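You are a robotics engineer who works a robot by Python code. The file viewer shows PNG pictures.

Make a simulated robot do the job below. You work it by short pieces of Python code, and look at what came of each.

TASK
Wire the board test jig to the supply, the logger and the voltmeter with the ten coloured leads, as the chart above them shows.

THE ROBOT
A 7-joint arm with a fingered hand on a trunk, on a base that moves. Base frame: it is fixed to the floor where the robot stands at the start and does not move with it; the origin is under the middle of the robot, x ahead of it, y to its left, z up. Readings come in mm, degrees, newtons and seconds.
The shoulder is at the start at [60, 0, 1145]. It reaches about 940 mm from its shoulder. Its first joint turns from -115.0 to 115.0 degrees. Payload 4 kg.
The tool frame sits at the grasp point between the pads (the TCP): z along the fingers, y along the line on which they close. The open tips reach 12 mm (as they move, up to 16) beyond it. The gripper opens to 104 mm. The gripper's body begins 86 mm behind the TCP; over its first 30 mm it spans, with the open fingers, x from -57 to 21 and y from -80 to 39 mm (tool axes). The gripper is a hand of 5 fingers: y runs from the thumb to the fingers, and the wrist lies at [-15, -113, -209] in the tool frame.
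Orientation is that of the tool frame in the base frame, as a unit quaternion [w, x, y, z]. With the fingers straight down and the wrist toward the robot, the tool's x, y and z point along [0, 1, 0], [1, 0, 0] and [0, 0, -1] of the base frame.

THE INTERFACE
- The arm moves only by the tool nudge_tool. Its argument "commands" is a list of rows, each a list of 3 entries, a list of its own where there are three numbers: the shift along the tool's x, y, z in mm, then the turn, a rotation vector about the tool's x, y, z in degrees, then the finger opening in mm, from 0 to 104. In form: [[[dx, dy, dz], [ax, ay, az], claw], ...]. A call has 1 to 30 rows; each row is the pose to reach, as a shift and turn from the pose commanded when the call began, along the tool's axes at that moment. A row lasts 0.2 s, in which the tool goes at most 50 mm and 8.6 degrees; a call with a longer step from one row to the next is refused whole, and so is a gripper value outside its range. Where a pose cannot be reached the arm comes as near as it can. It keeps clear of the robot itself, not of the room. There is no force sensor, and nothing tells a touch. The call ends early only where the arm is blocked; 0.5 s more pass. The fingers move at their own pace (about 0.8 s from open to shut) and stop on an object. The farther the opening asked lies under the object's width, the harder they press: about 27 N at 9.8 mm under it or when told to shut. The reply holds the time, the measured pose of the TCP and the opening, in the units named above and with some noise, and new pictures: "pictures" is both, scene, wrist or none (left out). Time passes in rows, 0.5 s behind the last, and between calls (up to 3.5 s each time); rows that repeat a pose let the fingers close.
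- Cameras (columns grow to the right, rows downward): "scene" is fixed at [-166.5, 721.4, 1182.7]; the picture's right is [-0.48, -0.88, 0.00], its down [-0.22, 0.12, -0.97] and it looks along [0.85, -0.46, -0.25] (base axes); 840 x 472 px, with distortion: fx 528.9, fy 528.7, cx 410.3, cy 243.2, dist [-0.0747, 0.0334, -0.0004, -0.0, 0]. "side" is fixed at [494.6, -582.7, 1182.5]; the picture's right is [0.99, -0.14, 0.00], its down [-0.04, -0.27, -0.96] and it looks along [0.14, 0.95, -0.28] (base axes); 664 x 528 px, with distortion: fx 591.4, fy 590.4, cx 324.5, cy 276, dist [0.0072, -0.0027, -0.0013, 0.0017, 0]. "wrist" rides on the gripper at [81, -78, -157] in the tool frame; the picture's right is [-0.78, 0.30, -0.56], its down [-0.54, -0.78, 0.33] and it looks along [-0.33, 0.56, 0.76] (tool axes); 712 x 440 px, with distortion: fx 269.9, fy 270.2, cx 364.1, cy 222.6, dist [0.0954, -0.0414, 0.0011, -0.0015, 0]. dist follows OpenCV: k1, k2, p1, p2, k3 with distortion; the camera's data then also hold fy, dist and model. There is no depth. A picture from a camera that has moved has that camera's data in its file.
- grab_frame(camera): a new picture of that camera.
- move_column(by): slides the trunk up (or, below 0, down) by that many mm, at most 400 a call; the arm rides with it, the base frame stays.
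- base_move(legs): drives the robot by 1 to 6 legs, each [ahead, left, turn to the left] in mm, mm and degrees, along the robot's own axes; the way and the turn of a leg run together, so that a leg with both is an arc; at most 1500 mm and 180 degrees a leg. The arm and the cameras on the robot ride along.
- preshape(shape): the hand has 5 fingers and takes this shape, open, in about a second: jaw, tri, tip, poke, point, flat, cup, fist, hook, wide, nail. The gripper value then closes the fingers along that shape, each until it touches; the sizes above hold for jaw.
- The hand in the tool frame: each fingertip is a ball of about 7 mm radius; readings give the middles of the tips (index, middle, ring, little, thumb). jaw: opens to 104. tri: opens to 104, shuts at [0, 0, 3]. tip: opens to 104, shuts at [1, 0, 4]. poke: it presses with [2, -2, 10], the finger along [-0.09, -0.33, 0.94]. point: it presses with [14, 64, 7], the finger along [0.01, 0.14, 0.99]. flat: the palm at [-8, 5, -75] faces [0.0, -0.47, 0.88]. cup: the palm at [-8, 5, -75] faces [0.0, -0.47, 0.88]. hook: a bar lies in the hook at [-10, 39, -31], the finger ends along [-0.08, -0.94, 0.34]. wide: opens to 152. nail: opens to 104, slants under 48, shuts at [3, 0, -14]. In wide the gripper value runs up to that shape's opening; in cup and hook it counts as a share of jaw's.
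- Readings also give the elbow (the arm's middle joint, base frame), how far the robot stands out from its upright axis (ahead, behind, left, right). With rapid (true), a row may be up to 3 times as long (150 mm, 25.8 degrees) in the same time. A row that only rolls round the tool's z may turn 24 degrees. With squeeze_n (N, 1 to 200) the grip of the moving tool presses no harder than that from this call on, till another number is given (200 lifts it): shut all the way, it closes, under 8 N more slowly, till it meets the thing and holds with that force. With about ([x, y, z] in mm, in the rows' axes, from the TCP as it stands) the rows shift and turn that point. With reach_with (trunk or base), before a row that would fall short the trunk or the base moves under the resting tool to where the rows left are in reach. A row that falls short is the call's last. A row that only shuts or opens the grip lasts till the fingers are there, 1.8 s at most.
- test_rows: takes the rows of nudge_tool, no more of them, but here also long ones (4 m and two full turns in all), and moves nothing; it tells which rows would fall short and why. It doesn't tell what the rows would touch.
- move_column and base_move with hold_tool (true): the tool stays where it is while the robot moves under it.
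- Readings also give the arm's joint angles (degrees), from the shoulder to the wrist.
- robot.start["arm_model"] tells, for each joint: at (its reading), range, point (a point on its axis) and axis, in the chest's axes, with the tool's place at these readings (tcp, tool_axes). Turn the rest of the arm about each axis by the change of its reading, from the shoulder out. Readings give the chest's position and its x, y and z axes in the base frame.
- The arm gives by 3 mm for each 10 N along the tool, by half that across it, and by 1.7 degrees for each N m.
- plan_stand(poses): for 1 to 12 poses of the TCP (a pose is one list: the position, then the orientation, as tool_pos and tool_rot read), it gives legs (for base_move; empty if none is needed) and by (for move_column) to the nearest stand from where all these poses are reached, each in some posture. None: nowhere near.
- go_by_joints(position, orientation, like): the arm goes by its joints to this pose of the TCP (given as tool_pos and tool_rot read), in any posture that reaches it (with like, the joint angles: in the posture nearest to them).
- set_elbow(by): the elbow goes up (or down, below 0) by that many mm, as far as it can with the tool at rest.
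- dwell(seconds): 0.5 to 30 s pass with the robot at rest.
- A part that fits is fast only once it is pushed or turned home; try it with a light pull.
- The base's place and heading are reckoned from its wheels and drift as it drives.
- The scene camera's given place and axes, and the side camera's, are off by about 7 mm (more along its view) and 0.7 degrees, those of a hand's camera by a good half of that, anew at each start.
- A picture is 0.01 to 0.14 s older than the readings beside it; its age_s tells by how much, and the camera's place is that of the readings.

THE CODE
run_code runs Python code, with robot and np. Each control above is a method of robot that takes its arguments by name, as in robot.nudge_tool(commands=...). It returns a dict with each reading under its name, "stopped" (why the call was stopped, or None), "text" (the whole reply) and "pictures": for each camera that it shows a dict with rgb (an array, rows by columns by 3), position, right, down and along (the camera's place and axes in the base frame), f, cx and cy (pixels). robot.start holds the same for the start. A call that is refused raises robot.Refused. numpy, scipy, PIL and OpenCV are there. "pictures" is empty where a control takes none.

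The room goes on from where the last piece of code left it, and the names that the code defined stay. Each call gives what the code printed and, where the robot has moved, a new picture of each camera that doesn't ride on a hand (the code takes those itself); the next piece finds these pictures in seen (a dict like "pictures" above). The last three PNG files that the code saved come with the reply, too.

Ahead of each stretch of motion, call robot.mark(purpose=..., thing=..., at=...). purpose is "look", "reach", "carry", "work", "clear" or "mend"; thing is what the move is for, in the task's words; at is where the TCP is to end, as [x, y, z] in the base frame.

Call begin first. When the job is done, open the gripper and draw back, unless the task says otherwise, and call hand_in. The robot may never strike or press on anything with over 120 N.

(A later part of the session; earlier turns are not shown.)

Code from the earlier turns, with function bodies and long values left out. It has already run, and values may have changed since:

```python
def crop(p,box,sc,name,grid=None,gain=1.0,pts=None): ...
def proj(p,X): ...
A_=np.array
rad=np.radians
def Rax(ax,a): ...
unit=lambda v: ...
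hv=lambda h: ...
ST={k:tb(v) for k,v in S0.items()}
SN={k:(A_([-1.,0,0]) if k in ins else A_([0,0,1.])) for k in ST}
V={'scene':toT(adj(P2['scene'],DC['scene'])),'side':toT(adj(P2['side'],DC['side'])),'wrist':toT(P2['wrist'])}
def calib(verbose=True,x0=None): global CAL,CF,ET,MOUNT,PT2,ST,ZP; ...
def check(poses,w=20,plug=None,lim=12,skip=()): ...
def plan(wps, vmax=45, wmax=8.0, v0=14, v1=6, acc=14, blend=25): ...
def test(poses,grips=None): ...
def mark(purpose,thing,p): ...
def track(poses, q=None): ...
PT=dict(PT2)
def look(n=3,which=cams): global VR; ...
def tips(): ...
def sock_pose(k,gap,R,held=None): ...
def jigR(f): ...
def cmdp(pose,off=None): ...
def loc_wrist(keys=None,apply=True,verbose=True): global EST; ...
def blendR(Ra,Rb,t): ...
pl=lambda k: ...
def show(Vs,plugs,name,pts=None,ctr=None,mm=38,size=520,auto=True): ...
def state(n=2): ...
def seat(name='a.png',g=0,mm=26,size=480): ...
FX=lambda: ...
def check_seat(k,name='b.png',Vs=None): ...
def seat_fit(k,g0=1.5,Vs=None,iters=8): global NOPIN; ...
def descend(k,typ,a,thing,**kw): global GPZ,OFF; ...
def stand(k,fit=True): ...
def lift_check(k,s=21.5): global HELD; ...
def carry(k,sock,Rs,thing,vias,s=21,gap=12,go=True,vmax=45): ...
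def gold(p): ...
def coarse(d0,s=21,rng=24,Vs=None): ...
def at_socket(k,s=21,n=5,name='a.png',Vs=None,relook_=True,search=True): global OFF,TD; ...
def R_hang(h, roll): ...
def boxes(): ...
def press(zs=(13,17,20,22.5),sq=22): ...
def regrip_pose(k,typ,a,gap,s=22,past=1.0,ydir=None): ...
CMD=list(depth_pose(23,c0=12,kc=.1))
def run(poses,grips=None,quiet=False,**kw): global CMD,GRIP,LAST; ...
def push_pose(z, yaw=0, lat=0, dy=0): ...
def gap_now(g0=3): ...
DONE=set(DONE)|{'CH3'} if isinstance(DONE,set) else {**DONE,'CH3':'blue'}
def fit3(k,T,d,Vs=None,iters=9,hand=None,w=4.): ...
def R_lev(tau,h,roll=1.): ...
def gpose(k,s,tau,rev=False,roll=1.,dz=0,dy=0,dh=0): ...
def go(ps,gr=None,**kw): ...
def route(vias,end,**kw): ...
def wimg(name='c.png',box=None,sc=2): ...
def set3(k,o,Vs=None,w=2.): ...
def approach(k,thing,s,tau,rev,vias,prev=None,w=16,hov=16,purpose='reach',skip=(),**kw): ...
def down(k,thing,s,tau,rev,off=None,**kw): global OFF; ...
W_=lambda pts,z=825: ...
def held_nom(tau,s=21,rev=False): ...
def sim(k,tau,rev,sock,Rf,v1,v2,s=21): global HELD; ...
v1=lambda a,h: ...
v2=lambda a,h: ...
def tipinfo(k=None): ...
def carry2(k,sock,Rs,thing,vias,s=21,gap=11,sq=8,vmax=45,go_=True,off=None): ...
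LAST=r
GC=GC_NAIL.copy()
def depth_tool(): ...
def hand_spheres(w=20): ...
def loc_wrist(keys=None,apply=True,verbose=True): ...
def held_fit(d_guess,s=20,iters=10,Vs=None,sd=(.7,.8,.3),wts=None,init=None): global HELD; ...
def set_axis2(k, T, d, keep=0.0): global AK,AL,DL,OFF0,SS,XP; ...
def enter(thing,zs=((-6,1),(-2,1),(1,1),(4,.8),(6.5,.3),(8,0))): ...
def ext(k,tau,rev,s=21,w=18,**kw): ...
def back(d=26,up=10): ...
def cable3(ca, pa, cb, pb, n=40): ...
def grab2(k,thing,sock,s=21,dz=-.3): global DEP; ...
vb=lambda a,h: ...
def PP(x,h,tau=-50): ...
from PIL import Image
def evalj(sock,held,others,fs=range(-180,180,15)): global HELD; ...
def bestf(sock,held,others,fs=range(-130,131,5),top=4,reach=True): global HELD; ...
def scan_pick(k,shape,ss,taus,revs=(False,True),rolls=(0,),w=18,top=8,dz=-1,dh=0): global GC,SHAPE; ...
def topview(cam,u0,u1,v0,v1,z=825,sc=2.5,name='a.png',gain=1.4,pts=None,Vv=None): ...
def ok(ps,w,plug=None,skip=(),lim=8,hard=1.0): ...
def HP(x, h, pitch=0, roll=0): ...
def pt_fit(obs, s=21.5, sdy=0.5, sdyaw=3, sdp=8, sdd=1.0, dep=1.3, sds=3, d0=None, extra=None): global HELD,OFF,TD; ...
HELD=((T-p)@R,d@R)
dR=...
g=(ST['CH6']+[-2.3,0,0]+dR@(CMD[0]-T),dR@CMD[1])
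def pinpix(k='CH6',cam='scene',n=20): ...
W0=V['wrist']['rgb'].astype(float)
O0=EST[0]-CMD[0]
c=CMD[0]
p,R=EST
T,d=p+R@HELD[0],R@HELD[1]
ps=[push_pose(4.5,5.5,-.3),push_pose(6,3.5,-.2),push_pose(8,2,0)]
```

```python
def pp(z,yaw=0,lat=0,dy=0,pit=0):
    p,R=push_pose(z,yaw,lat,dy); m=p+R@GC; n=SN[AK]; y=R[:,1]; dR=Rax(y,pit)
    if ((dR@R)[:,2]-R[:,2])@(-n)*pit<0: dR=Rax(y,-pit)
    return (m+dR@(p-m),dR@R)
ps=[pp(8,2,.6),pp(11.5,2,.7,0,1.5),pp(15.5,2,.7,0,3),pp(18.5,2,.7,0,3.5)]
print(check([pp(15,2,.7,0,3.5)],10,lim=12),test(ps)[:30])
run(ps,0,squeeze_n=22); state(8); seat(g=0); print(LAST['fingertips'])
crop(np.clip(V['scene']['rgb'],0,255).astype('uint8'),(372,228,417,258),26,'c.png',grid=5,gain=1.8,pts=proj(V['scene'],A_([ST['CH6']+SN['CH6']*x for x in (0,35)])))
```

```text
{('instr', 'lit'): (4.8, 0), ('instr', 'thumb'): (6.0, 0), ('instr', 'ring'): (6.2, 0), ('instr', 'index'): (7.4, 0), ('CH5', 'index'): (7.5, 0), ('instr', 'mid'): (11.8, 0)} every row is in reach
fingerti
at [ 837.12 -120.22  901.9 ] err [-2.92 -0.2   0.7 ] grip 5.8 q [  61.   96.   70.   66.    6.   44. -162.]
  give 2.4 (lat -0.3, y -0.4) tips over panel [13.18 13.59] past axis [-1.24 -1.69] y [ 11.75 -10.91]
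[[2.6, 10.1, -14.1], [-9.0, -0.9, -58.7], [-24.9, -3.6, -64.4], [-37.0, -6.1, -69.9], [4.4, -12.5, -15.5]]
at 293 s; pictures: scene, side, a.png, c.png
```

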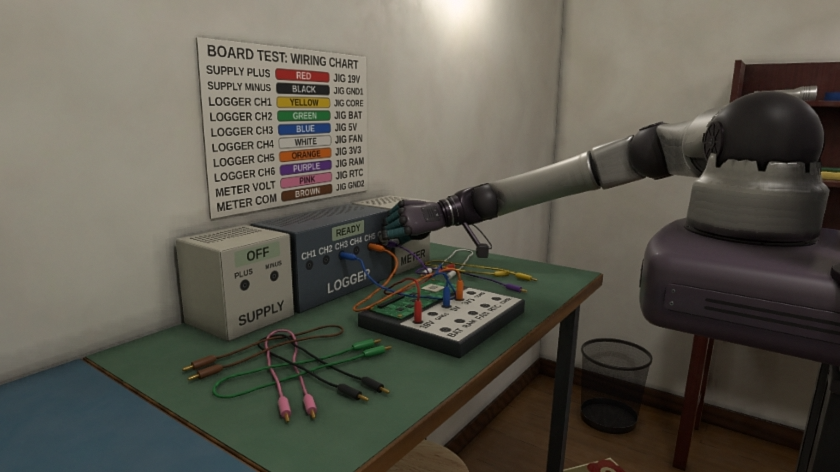

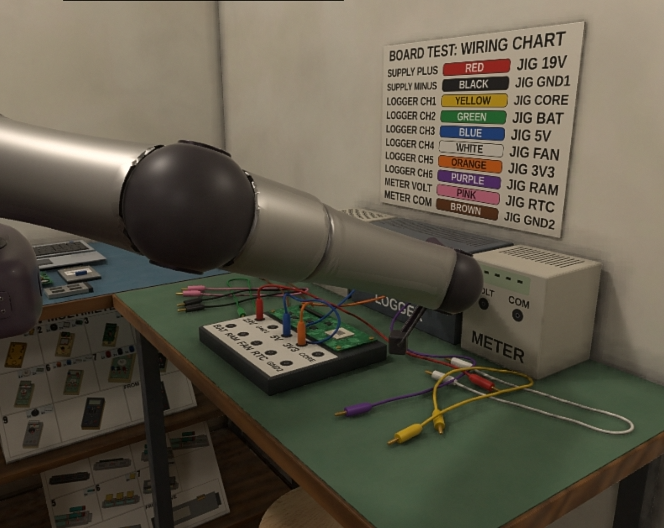

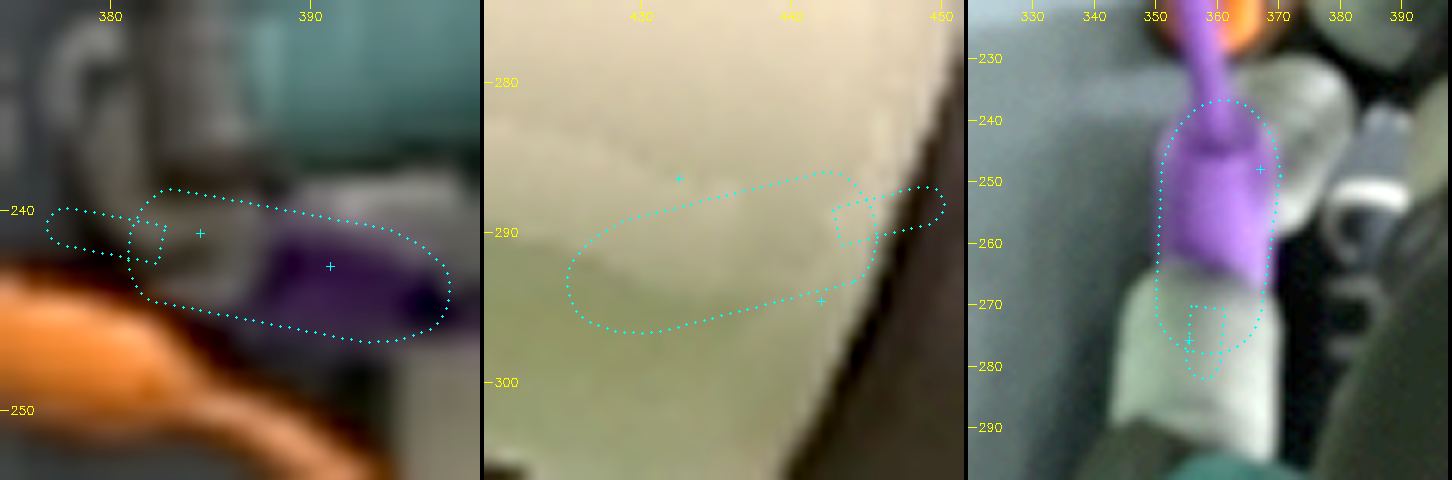

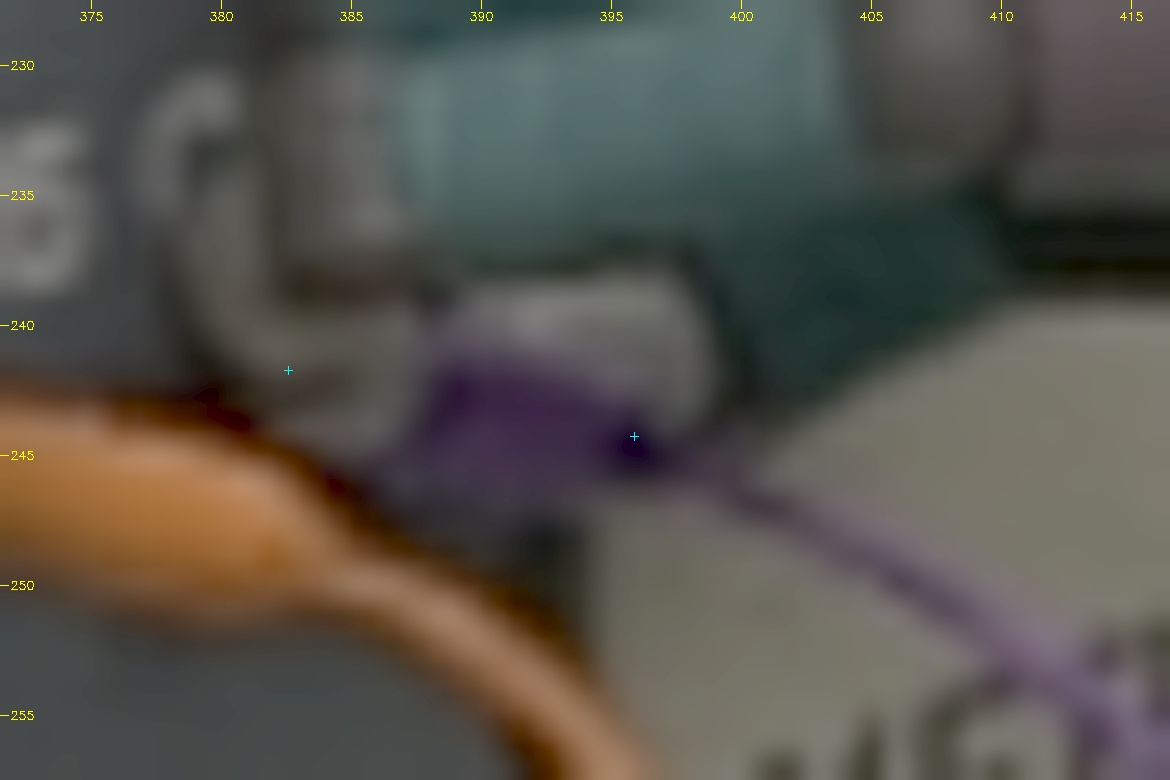

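```python
run([pp(20,2,.7,0,3.5)],0,quiet=True); state(6); S0=V['scene']['rgb'].copy(); t0=(tips()-ST['CH6'])@SN['CH6']
run([pp(15.5,2,.7,0,3.5),pp(12.6,2,.7,0,3.5)],0,quiet=True); state(6)
Image.fromarray(np.hstack([crop(np.clip(s,0,255).astype('uint8'),(376,232,408,256),20,None,grid=5,gain=1.8,pts=proj(V['scene'],A_([ST['CH6']+SN['CH6']*x for x in (0,35)]))) for s in (S0,V['scene']['rgb'])])).save('c.png')
_=topview('side',480,900,-490,-110,z=826,sc=2.4)
```

```text
give 2.8 (lat -0.4, y -0.1) tips over panel [12.1 12.5] past axis [-1.33 -1.79] y [ 11.96 -10.7 ]
  give -3.4 (lat 0.1, y -1.2) tips over panel [12.05 11.45] past axis [ 0.47 -2.33] y [ 11.2  -10.13]
at 294 s; pictures: scene, side, c.png, a.png
```

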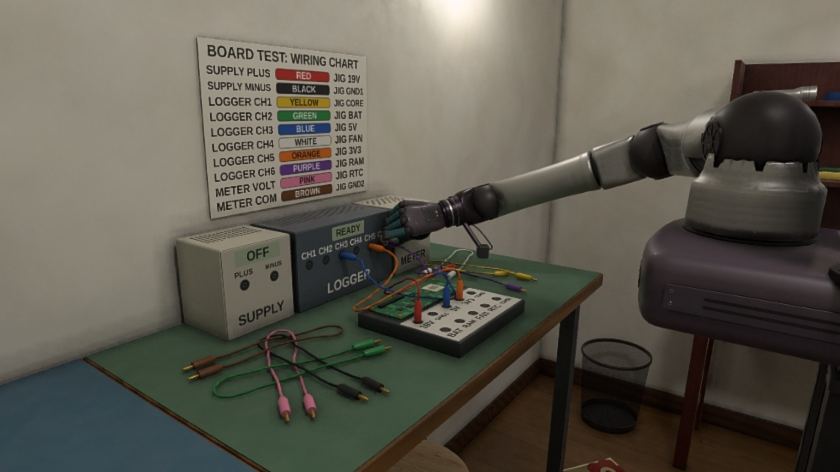

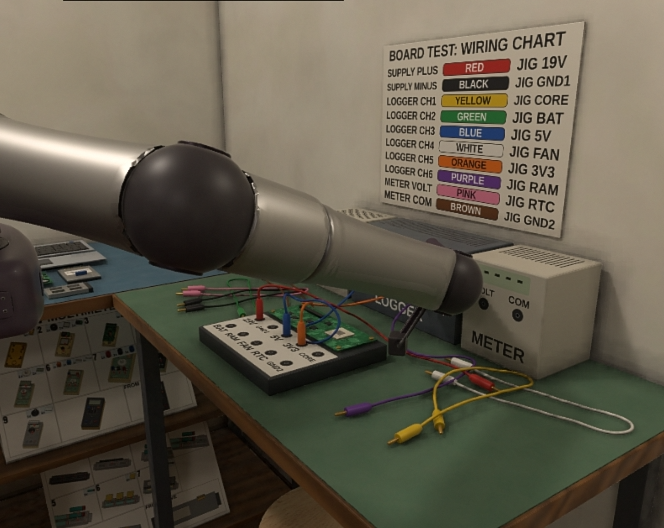

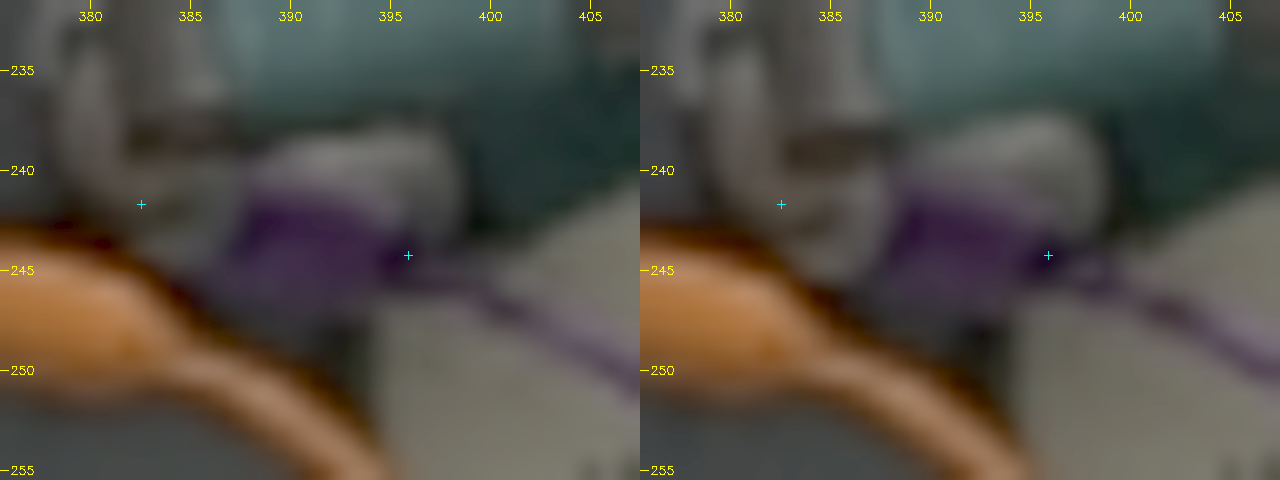

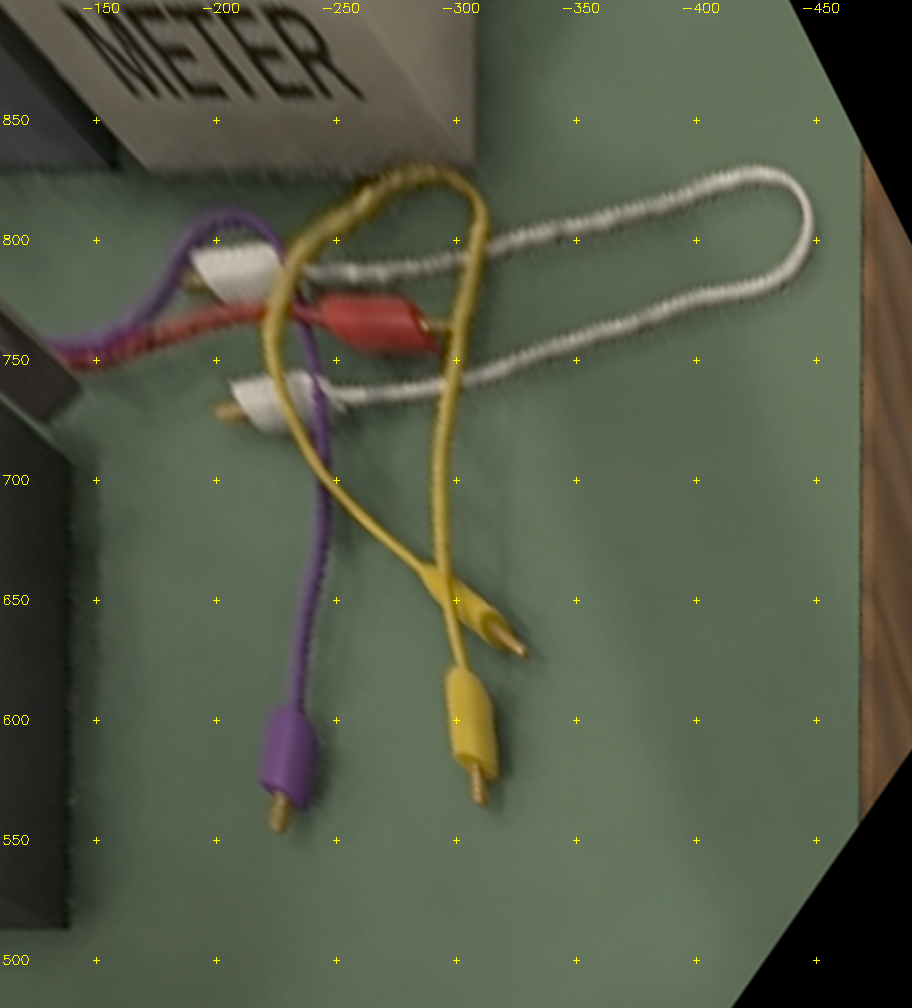

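```python
DONE['CH6']='purple'
PT['yellow2']=(A_([565,-310,ZP]),A_([615,-303,ZP])); PT['yellow1']=(A_([625,-327,ZP]),A_([662,-290,ZP])); PT['purple1']=(A_([553,-225,ZP]),A_([602,-233,ZP])); PT['red1']=(A_([763,-298,ZP]),A_([768,-248,ZP+2]))
for k in ('yellow2','yellow1','purple1','red1'): fit3(k,*pl(k),Vs=FX(),w=2)
show(FX(),[pl('yellow2'),pl('yellow1')],'b.png',mm=60,size=500)
gp=gpose('yellow2',22,20,False,roll=1e-6,dz=-1); hp=(gp[0]+[0,0,16],gp[1])
ps=route([(back(28,10),0),(back(55,45),.12),(hp[0]+[20,30,70],.85)],hp,v0=8,acc=10,v1=5); ok(ps[1:],18,skip=('yellow2','CH6'),lim=15); print(track(ps)[::3].round())
bestf('CORE',held_nom(20,22),[],fs=range(-30,61,5),top=6)
```

```text
yellow2 [ 565.82 -309.19  825.73] [ 615.68 -308.    829.36] head -178.6 pitch -4.2 0.0
yellow1 [ 627.87 -328.29  826.39] [ 659.67 -289.72  827.52] head -129.5 pitch -1.3 0.04
purple1 [ 553.29 -225.6   826.46] [ 602.59 -233.94  826.4 ] head 170.4 pitch 0.1 0.0
red1 [ 764.89 -301.19  824.62] [ 762.56 -251.39  828.41] head -87.3 pitch -4.3 0.01
14 {('yellow1', 'lit'): (13.6, 13), ('yellow1', 'ring'): (14.3, 13)} reach ok
[[  58.   87.   57.   69.   28.   46. -174.]
 [  63.   74.   57.   77.   21.   47. -156.]
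 [  59.   66.   44.   71.   14.   64. -137.]
 [  54.   67.   33.   60.    4.   82. -125.]
 [  48.   79.   24.   44.   -3.   95. -120.]]
CORE 15 clear 5.1 margin 40 [ 42.  64.  -0. 105.  82.  75. 113.] [(('table', 'cam'), (5.1, 2)), (('3V3', 'index'), (6.5, 2))]
CORE 20 clear 4.7 margin 40 [ 50.  66.  10. 101.  69.  70. 118.] [(('table', 'cam'), (4.7, 2)), (('3V3', 'index'), (8.5, 1))]
CORE 25 clear 4.7 margin 40 [ 50.  66.  10.  98.  64.  72. 121.] [(('table', 'cam'), (4.7, 2)), (('3V3', 'index'), (10.7, 1))]
CORE 30 clear 4.7 margin 40 [ 49.  67.  10.  94.  59.  75. 124.] [(('table', 'cam'), (4.7, 2)), (('3V3', 'index'), (13.0, 1))]
CORE 35 clear 4.7 margin 39 [ 55.  70.  20.  91.  46.  72. 131.] [(('table', 'cam'), (4.7, 2)), (('pcb', 'thumb'), (14.8, 2))]
CORE 40 clear 4.7 margin 38 [ 54.  71.  20.  87.  42.  76. 133.] [(('table', 'cam'), (4.7, 2)), (('pcb', 'thumb'), (13.1, 2))]
at 294 s; pictures: scene, side, b.png
```

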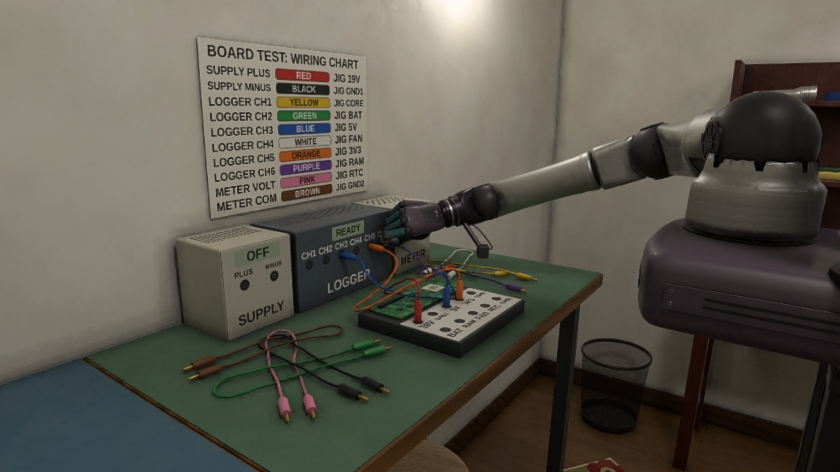

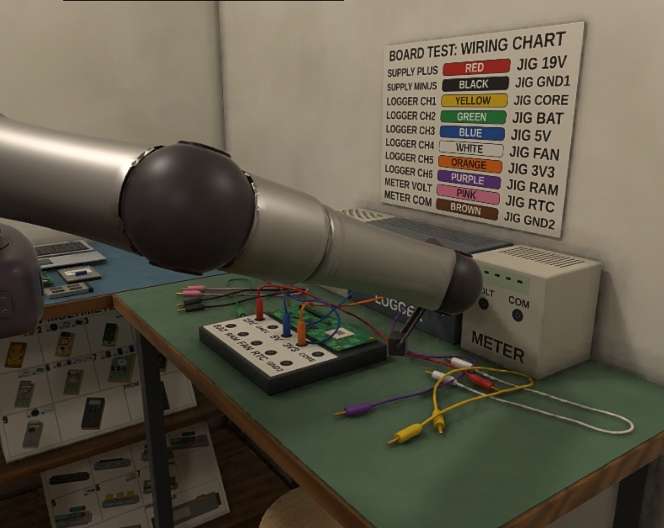

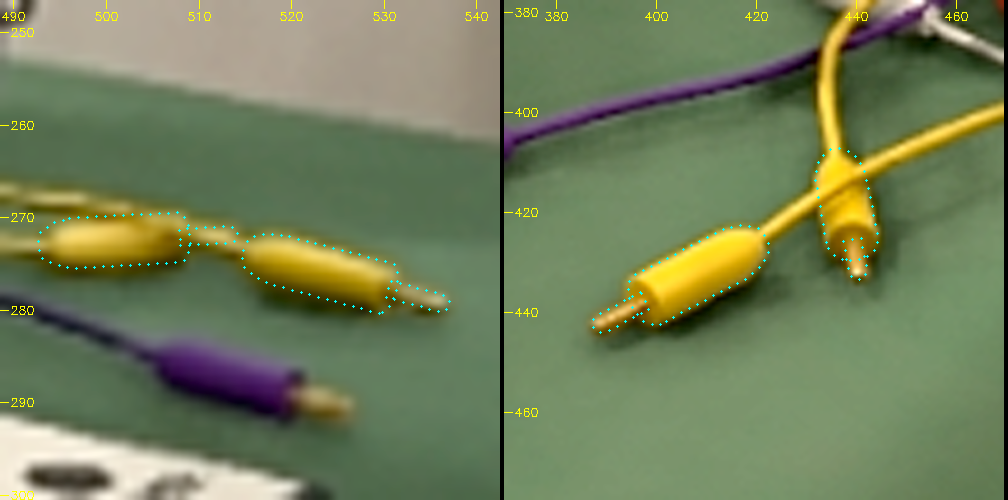

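```python
print(approach('yellow2','yellow lead',22,20,False,lambda a,h:[(back(28,10),0.03),(back(55,45),.15),(h+[20,30,70],.85)],prev='purple lead',w=18,hov=16,skip=('CH6',),roll=1e-6,dz=-1))
check_seat('CH6')
```

```text
14 {} reach ok
at [ 601.11 -307.35  830.5 ] err [0.83 0.52 0.9 ] grip 18.3 q [  49.   84.   32.   39.  -12.   98. -117.]
est-cmd [ 0.38 -0.26  1.45]
yellow2 [ 565.92 -308.34  824.98] [ 615.73 -307.55  829.27] head -179.1 pitch -4.9 0.0
moved [ 0.1   0.85 -0.76]
True
  gap -3.1 dir [ 1.   -0.03 -0.02] step 0.07 [0.63 0.33 0.17 0.59 0.35]
at 299 s; pictures: scene, side, a.png, b.png
```

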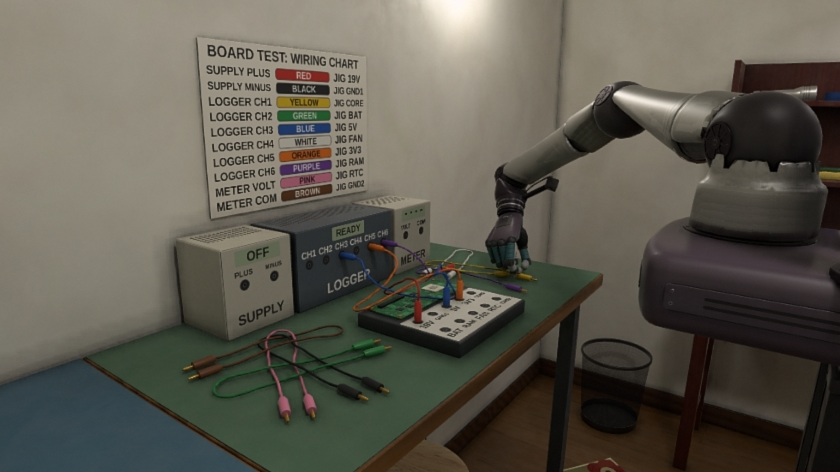

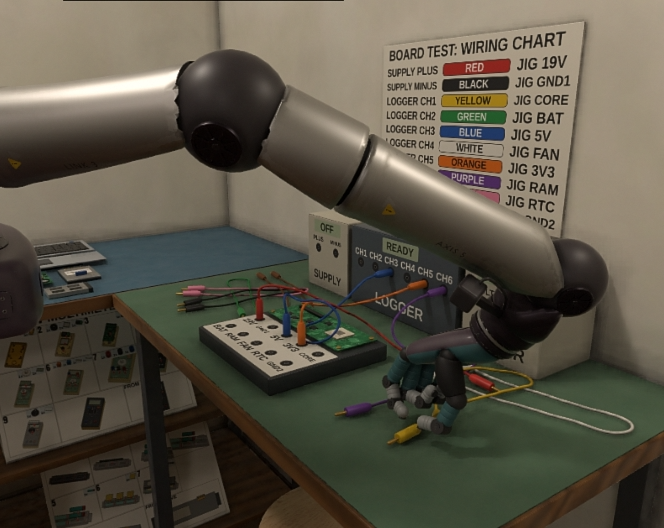

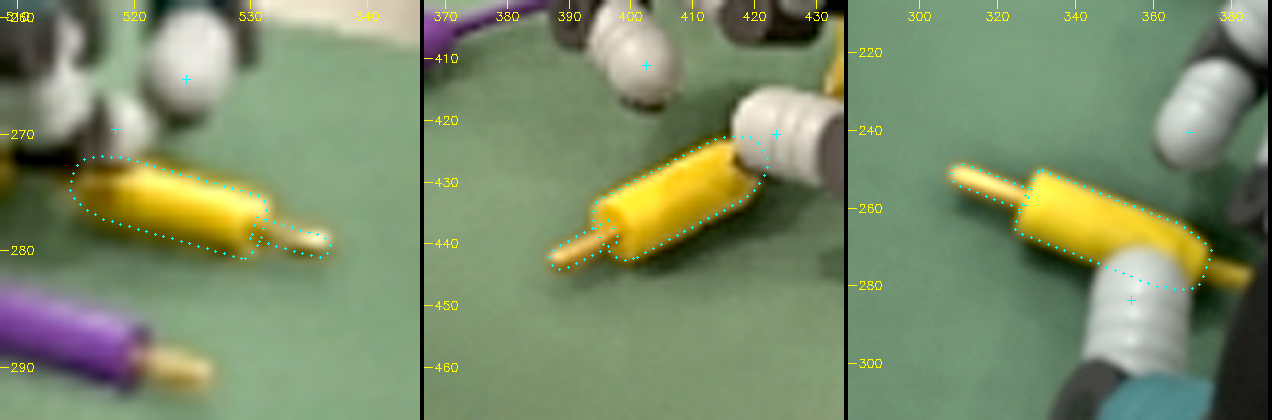

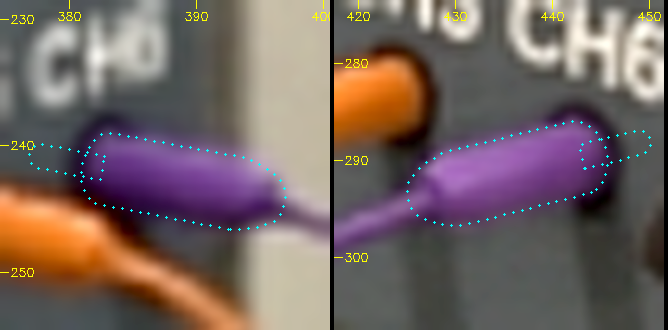

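```python
look(25); loc_wrist(verbose=False); rows=[]
for cam in ('side','scene'):
    ims=[]
    for k in ('CH3','CH5','CH6'):
        c=proj(V[cam],ST[k]+SN[k]*20)[0]; x0,y0=int(c[0])-16,int(c[1])-10
        ims.append(crop(np.clip(V[cam]['rgb'],0,255).astype('uint8'),(x0,y0,x0+32,y0+22),15,None,grid=5,gain=1.7,pts=proj(V[cam],A_([ST[k]+SN[k]*x for x in (0,25,35)]))))
    rows.append(np.hstack(ims))
Image.fromarray(np.vstack(rows)).save('c.png')
for k in DONE: print(k,end=''); seat_fit(k,0,FX())
```

```text
3V3  gap 1.9 dir [ 0.02  0.01 -1.  ] step 0.00 [0.06 0.09 0.16 0.23 0.15]
CH5  gap 0.5 dir [1.   0.01 0.01] step 0.00 [0.19 0.13 0.07 0.29 0.16]
CH3  gap 0.7 dir [ 1.    0.01 -0.01] step 0.00 [0.37 0.26 0.12 0.49 0.29]
19V  gap -0.7 dir [ 0.    0.01 -1.  ] step 0.08 [0.07 0.1  0.18 0.25 0.17]
5V  gap -1.1 dir [-0.01 -0.01 -1.  ] step 0.00 [0.08 0.13 0.16 0.32 0.21]
CH6  gap -3.1 dir [ 1.   -0.03 -0.02] step 0.06 [0.63 0.34 0.17 0.59 0.35]
at 299 s; pictures: c.png
```

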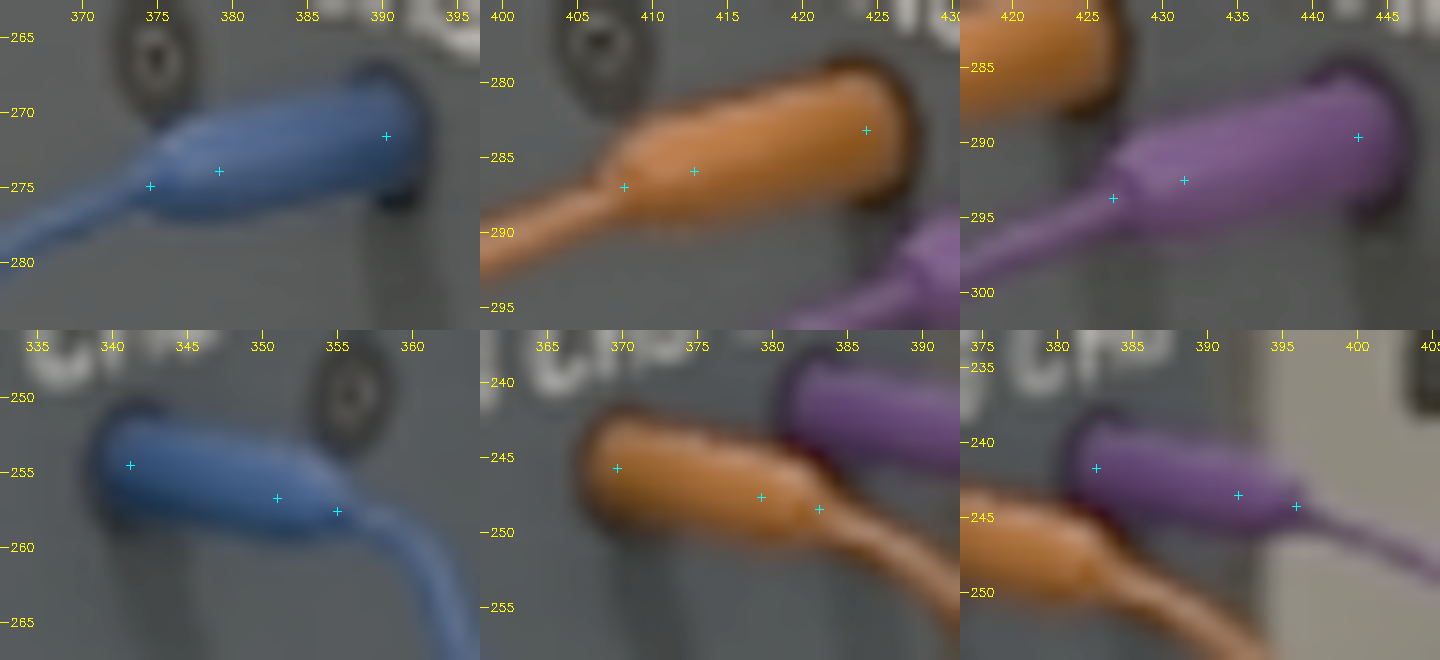

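```python
down('yellow2','yellow lead',21.5,20,False,roll=1e-6,dz=-1.2)
ft=tips(); print(ft[:,2].mean())
if ft[:,2].mean()<829.3: print(grab2('yellow2','yellow lead','CORE',s=21.5,dz=-.4))
```

```text
give [-0.66  0.16  0.84] tips z [827.74 829.68] lateral [ 16.3  -17.41] s [20.65 20.89] span 33.8 [  2.8  16.2 -14.    3.5 -17.5 -16. ]
828.7125661479525
lifted: span 22.7 grip 7.6
dir [-1.   -0.07 -0.01] pitch 20.5 yaw -2.8 step 0.00 [0.04 0.06 0.09 0.1  0.12] s [20.88 21.18] past axis [-0.63 -2.76] y [ 11.97 -10.63]
depth 1.9
True
at 303 s; pictures: scene, side, a.png
```

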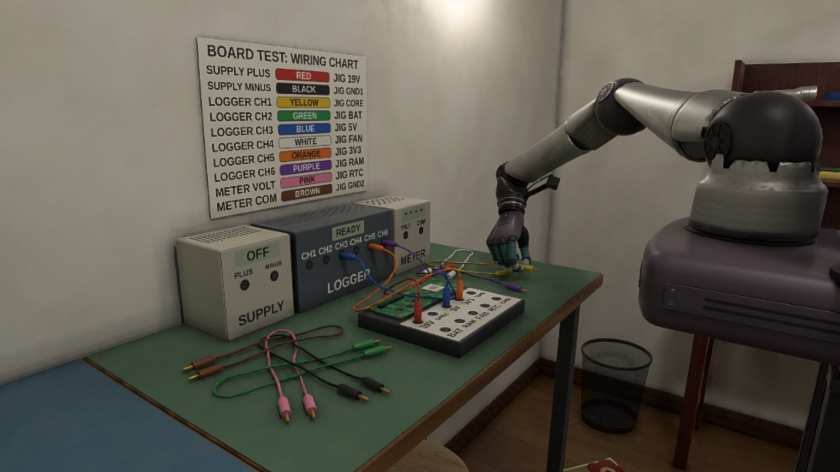

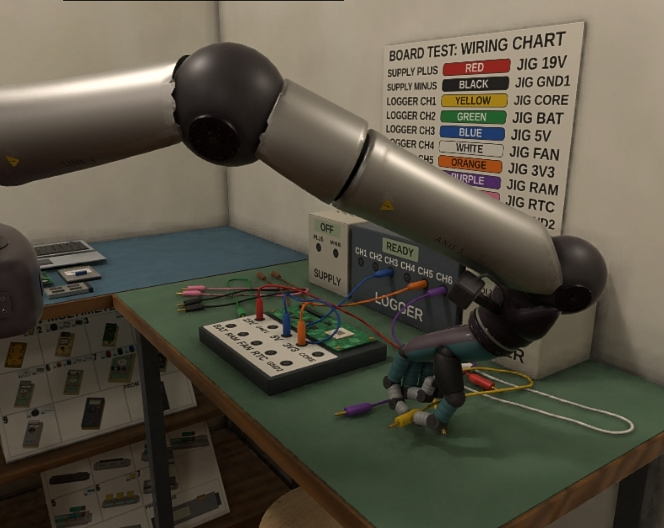

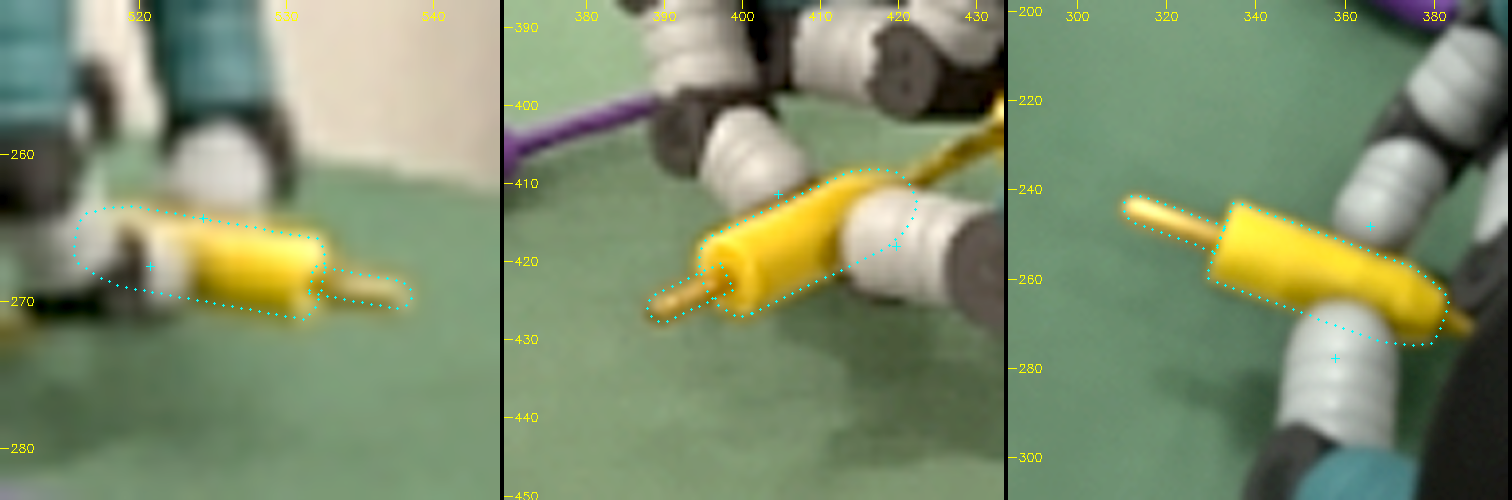

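```python
Rs=jigR(18); hov=cmdp(sock_pose('CORE',11,Rs),A_([-.4,-.8,-.5])); R0=CMD[1]
def B_(t,yaw=0,R1=None,Ra=None): return Rax([0,0,1],yaw)@blendR(CMD[1] if Ra is None else Ra,Rs if R1 is None else R1,t)
for nm,y in (('0',(0,0,0,0)),('-20',(-5,-20,-25,-15)),('-40',(-10,-35,-45,-25))):
    ws=[(A_([680,-300,960.]),B_(.2,y[0])),(A_([705,-265,1075.]),B_(.45,y[1])),(A_([590,-195,1125.]),B_(.75,y[2])),(A_([550,-130,1010.]),B_(1,y[3])),(hov[0]+[-12,-3,45],Rs)]
    ps=plan([CMD]+ws+[hov],v0=12,v1=4,acc=10); print(nm); ok(ps,10,HELD,('yellow2',),lim=14); print(track(ps)[::3].round())
```

```text
0
20 {('jig', 'pin'): (11.5, 19), ('3V3', 'index'): (12.8, 19)} reach ok
[[  50.   82.   33.   41.  -12.   97. -116.]
 [  49.   75.   34.   39.   -5.   99. -121.]
 [  56.   64.   47.   48.   -0.   92. -127.]
 [  81.   49.   60.   83.   14.   75. -148.]
 [ 104.   63.   75.  110.   10.   56. -170.]
 [  73.   56.   32.  112. -126.  -60.  -46.]
 [  67.   67.   30.  105. -125.  -56.  -51.]]
-20
21 {('jig', 'pin'): (11.5, 20), ('3V3', 'index'): (12.8, 20)} would fall short: row 15 (row 15: joint 1, 7 at its end (1 is at the shoulder); short by 39.0 mm and 7.0 degrees; another posture of the arm reaches the last pose; with reach_with the robot looks for a place from which the rows are in reach)
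fingertips at the last pose, as now bent (base frame): [[5
[[  50.   82.   33.   41.  -12.   97. -116.]
 [  50.   75.   34.   41.   -4.   96. -118.]
 [  58.   59.   39.   58.    8.   80. -120.]
 [  80.   40.   54.   91.   23.   56. -137.]
 [ 111.   48.   78.  120.   29.   38. -168.]
 [  82.   49.   36.  122. -118.  -56.  -50.]
 [  68.   65.   31.  107. -126.  -57.  -50.]]
-40
23 {('jig', 'pin'): (11.5, 22), ('3V3', 'index'): (12.8, 22)} would fall short: row 15, 16, 17, 18, 19, 20, 21, 22, 23 (row 15: the arm would meet the robot's body; short by 8.0 mm and 2.0 degrees; another posture of the arm reaches the last pose; with reach_with the robot looks for a place from which the rows are in reach)
fingertips at the last pose, as now 
[[  50.   82.   33.   41.  -12.   97. -116.]
 [  51.   74.   35.   43.   -3.   94. -116.]
 [  60.   57.   40.   63.    8.   73. -113.]
 [  80.   40.   55.   93.   20.   43. -120.]
 [ 117.   42.   89.  127.   36.   18. -154.]
 [ 102.   45.   55.  134. -105.  -40.  -51.]
 [  83.   62.   43.  116. -130.  -48.  -44.]
 [  73.   71.   38.  105. -134.  -51.  -45.]]
at 303 s; pictures: scene, side
```

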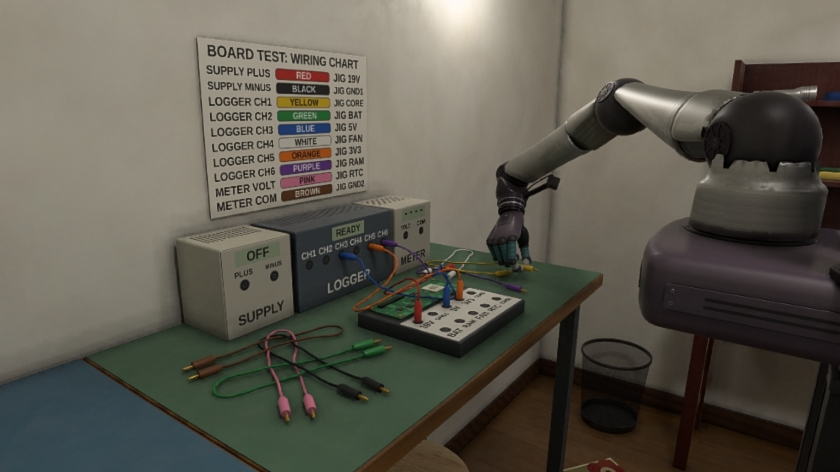

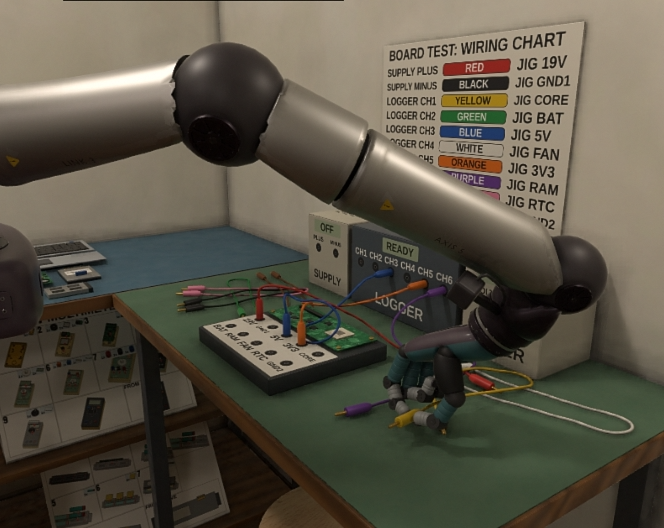

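```python
def Rfe(f,el,roll=0):
    # tool z at heading f and elevation el, y level to its left
    z=hv(f)*np.cos(rad(el))+A_([0,0,1.])*np.sin(rad(el)); y=hv(f+90); R=np.c_[np.cross(y,z),y,z]; return Rax(z,roll)@R
print(Rs.round(2),Rfe(18,-20).round(2))
def trial(ws,end,skip,step=3,plug=True):
    ps=plan([CMD]+ws+[end],v0=12,v1=4,acc=10); r=ok(ps,10,HELD if plug else None,skip,lim=14); Q=track(ps); print(Q[list(range(0,len(Q)-1,step))+[len(Q)-1]].round()); print('max step',np.abs(np.diff(Q,axis=0)).max(0).round()); return ps
for f1,e1,f2,e2 in ((-45,-45,-62,-12),(-55,-35,-60,0)):
    ws=[(A_([665,-320,930.]),Rfe(-15,-85)),(A_([715,-320,1000.]),Rfe(f1,e1)),(A_([700,-290,1080.]),Rfe(f2,e2)),(A_([610,-210,1115.]),Rfe(-35,0)),(A_([560,-135,1020.]),Rfe(5,-12)),(hov[0]+[-12,-3,45],Rs)]
    ps=trial(ws,hov,('yellow2',),2)
```

```text
[[-0.35 -0.31  0.89]
 [-0.07  0.95  0.31]
 [-0.94  0.05 -0.35]] [[-0.33 -0.31  0.89]
 [-0.11  0.95  0.29]
 [-0.94  0.   -0.34]]
31 {('jig', 'pin'): (11.5, 30), ('3V3', 'index'): (12.8, 30)} reach ok
[[  51.   82.   33.   42.  -12.   96. -116.]
 [  54.   76.   34.   48.   -7.   88. -116.]
 [  59.   68.   36.   57.    1.   76. -117.]
 [  65.   60.   39.   71.    6.   57. -119.]
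 [  70.   53.   43.   84.   12.   36. -123.]
 [  76.   53.   52.   95.   14.   13. -127.]
 [  84.   58.   66.  106.   31.  -13. -153.]
 [  85.   64.   74.  115.   16.  -38. -150.]
 [  87.   64.   74.  124.    0.  -51. -145.]
 [ 100.   64.   75.  134.  -25.  -41. -134.]
 [ 110.   65.   73.  136.  -62.  -29. -107.]
 [ 104.   52.   57.  132.  -98.  -43.  -72.]
 [  96.   52.   47.  126. -118.  -52.  -57.]
 [  80.   60.   40.  114. -129.  -53.  -47.]
 [  73.   67.   36.  107. -131.  -53.  -46.]
 [  71.   70.   35.  105. -131.  -53.  -47.]]
max step [ 8.  7. 10.  8. 22. 14. 22.]
32 {('jig', 'pin'): (11.5, 31), ('3V3', 'index'): (12.8, 31)} reach ok
[[  51.   82.   33.   42.  -12.   96. -116.]
 [  54.   76.   34.   48.   -7.   88. -116.]
 [  59.   68.   36.   57.    0.   76. -117.]
 [  65.   59.   39.   72.    5.   56. -118.]
 [  70.   53.   43.   85.    9.   34. -121.]
 [  74.   51.   49.   97.   14.   11. -126.]
 [  73.   51.   50.  105.   -8.  -13. -102.]
 [  68.   46.   44.  113.   -8.  -36. -103.]
 [  65.   47.   43.  119.   -7.  -56. -112.]
 [  70.   42.   43.  128.  -23.  -63. -108.]
 [  81.   33.   42.  137.  -50.  -63.  -90.]
 [  85.   36.   37.  134.  -77.  -62.  -79.]
 [  84.   41.   33.  129.  -99.  -63.  -68.]
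 [  75.   48.   28.  121. -113.  -64.  -59.]
 [  63.   58.   24.  109. -118.  -63.  -53.]
 [  60.   64.   22.  105. -118.  -63.  -55.]
 [  60.   64.   21.  105. -117.  -62.  -55.]]
max step [ 7.  5.  4.  8. 21. 12. 20.]
at 303 s; pictures: scene, side
```

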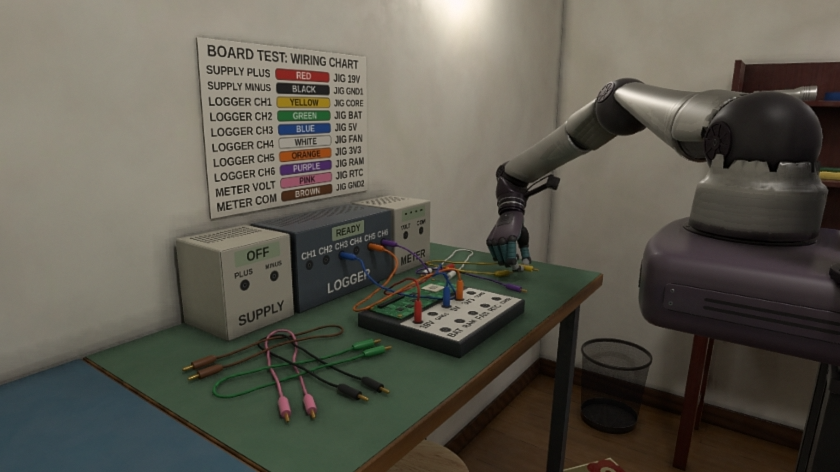

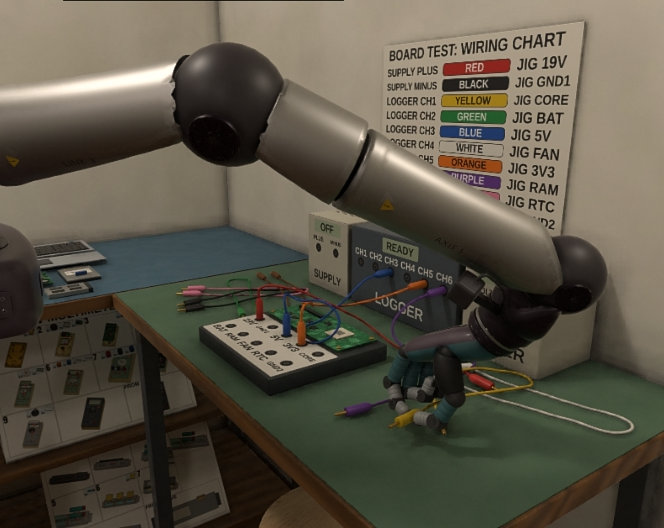

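```python
ws=[(A_([665,-320,930.]),Rfe(-15,-85)),(A_([715,-320,1000.]),Rfe(-55,-35)),(A_([700,-290,1075.]),Rfe(-60,0))]; top=(A_([615,-215,1100.]),Rfe(-36,0))
ps=plan([CMD]+ws+[top],v0=12,v1=14,acc=10)
if ok(ps,10,HELD,('yellow2',)):
    PT.pop('yellow2'); mark('carry','yellow lead',sock_pose('CORE',-15,Rs)[0]); go(ps,0,squeeze_n=10); look(3); crop(np.clip(V['side']['rgb'],0,255).astype('uint8'),(300,60,620,460),3,'a.png',grid=20,gain=1.4)
```

```text
22 {} reach ok
at [ 612.68 -214.65 1099.8 ] err [-2.32  0.35 -0.2 ] grip 6.3 q [  96.   49.   59.  136.  -49.  -51. -107.]
at 309 s; pictures: scene, side, a.png
```

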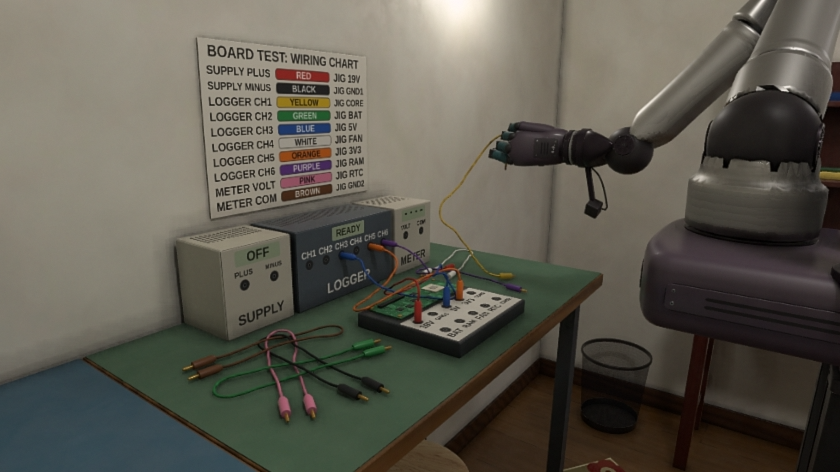

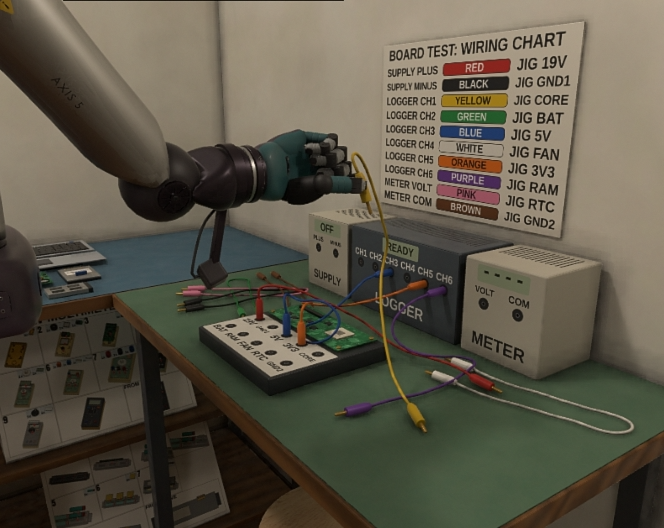

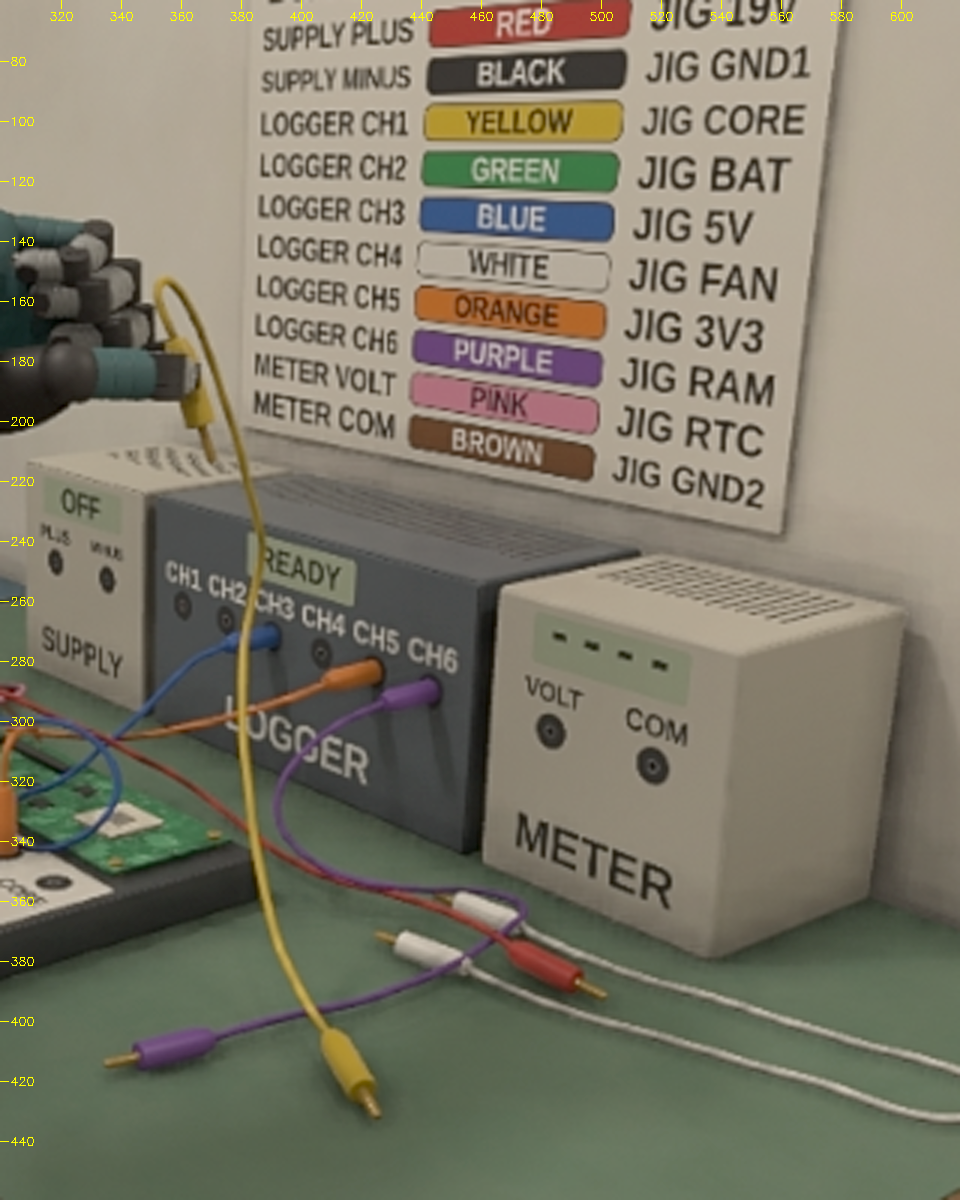

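```python
ws=[(A_([560,-125,1020.]),Rfe(5,-12)),(hov[0]+[-14,0,45],Rs)]
ps=trial(ws,hov,('yellow2',),2)
if ok(ps,10,HELD): go(ps,0,squeeze_n=10); at_socket('CORE',s=21); print('depth %.1f'%depth_tool())
```

```text
13 {('jig', 'pin'): (11.5, 12), ('3V3', 'index'): (12.8, 12)} reach ok
[[  97.   50.   60.  136.  -51.  -49. -106.]
 [ 100.   51.   58.  135.  -69.  -44.  -94.]
 [  97.   49.   50.  132.  -95.  -48.  -74.]
 [  90.   48.   41.  127. -113.  -56.  -61.]
 [  75.   57.   35.  114. -123.  -56.  -51.]
 [  68.   65.   31.  107. -125.  -56.  -50.]
 [  67.   68.   30.  105. -125.  -56.  -51.]]
max step [ 8.  5.  5.  7. 13.  4. 11.]
13 {} reach ok
at [627.23 -98.04 890.8 ] err [ 2.77 -0.26 -0.34] grip 6.6 q [  69.   68.   32.  104. -128.  -55.  -49.]
loc ['MINUS', 'CH4'] -> [-0.49  0.25  0.64  0.04 -0.07  0.11] max res px 0.2
est-cmd [ 1.   -0.33  0.  ]
dir [-0.17 -0.06 -0.98] pitch 10.2 yaw -3.2 step 0.01 [0.19 0.19 0.08 0.26 0.26] s [20.31 19.58] past axis [-3.58 -6.56] y [ 11.02 -11.08]
tip-socket [-1.4  -0.11 11.69] angle 10.2
depth 5.4
at 312 s; pictures: scene, side, a.png
```

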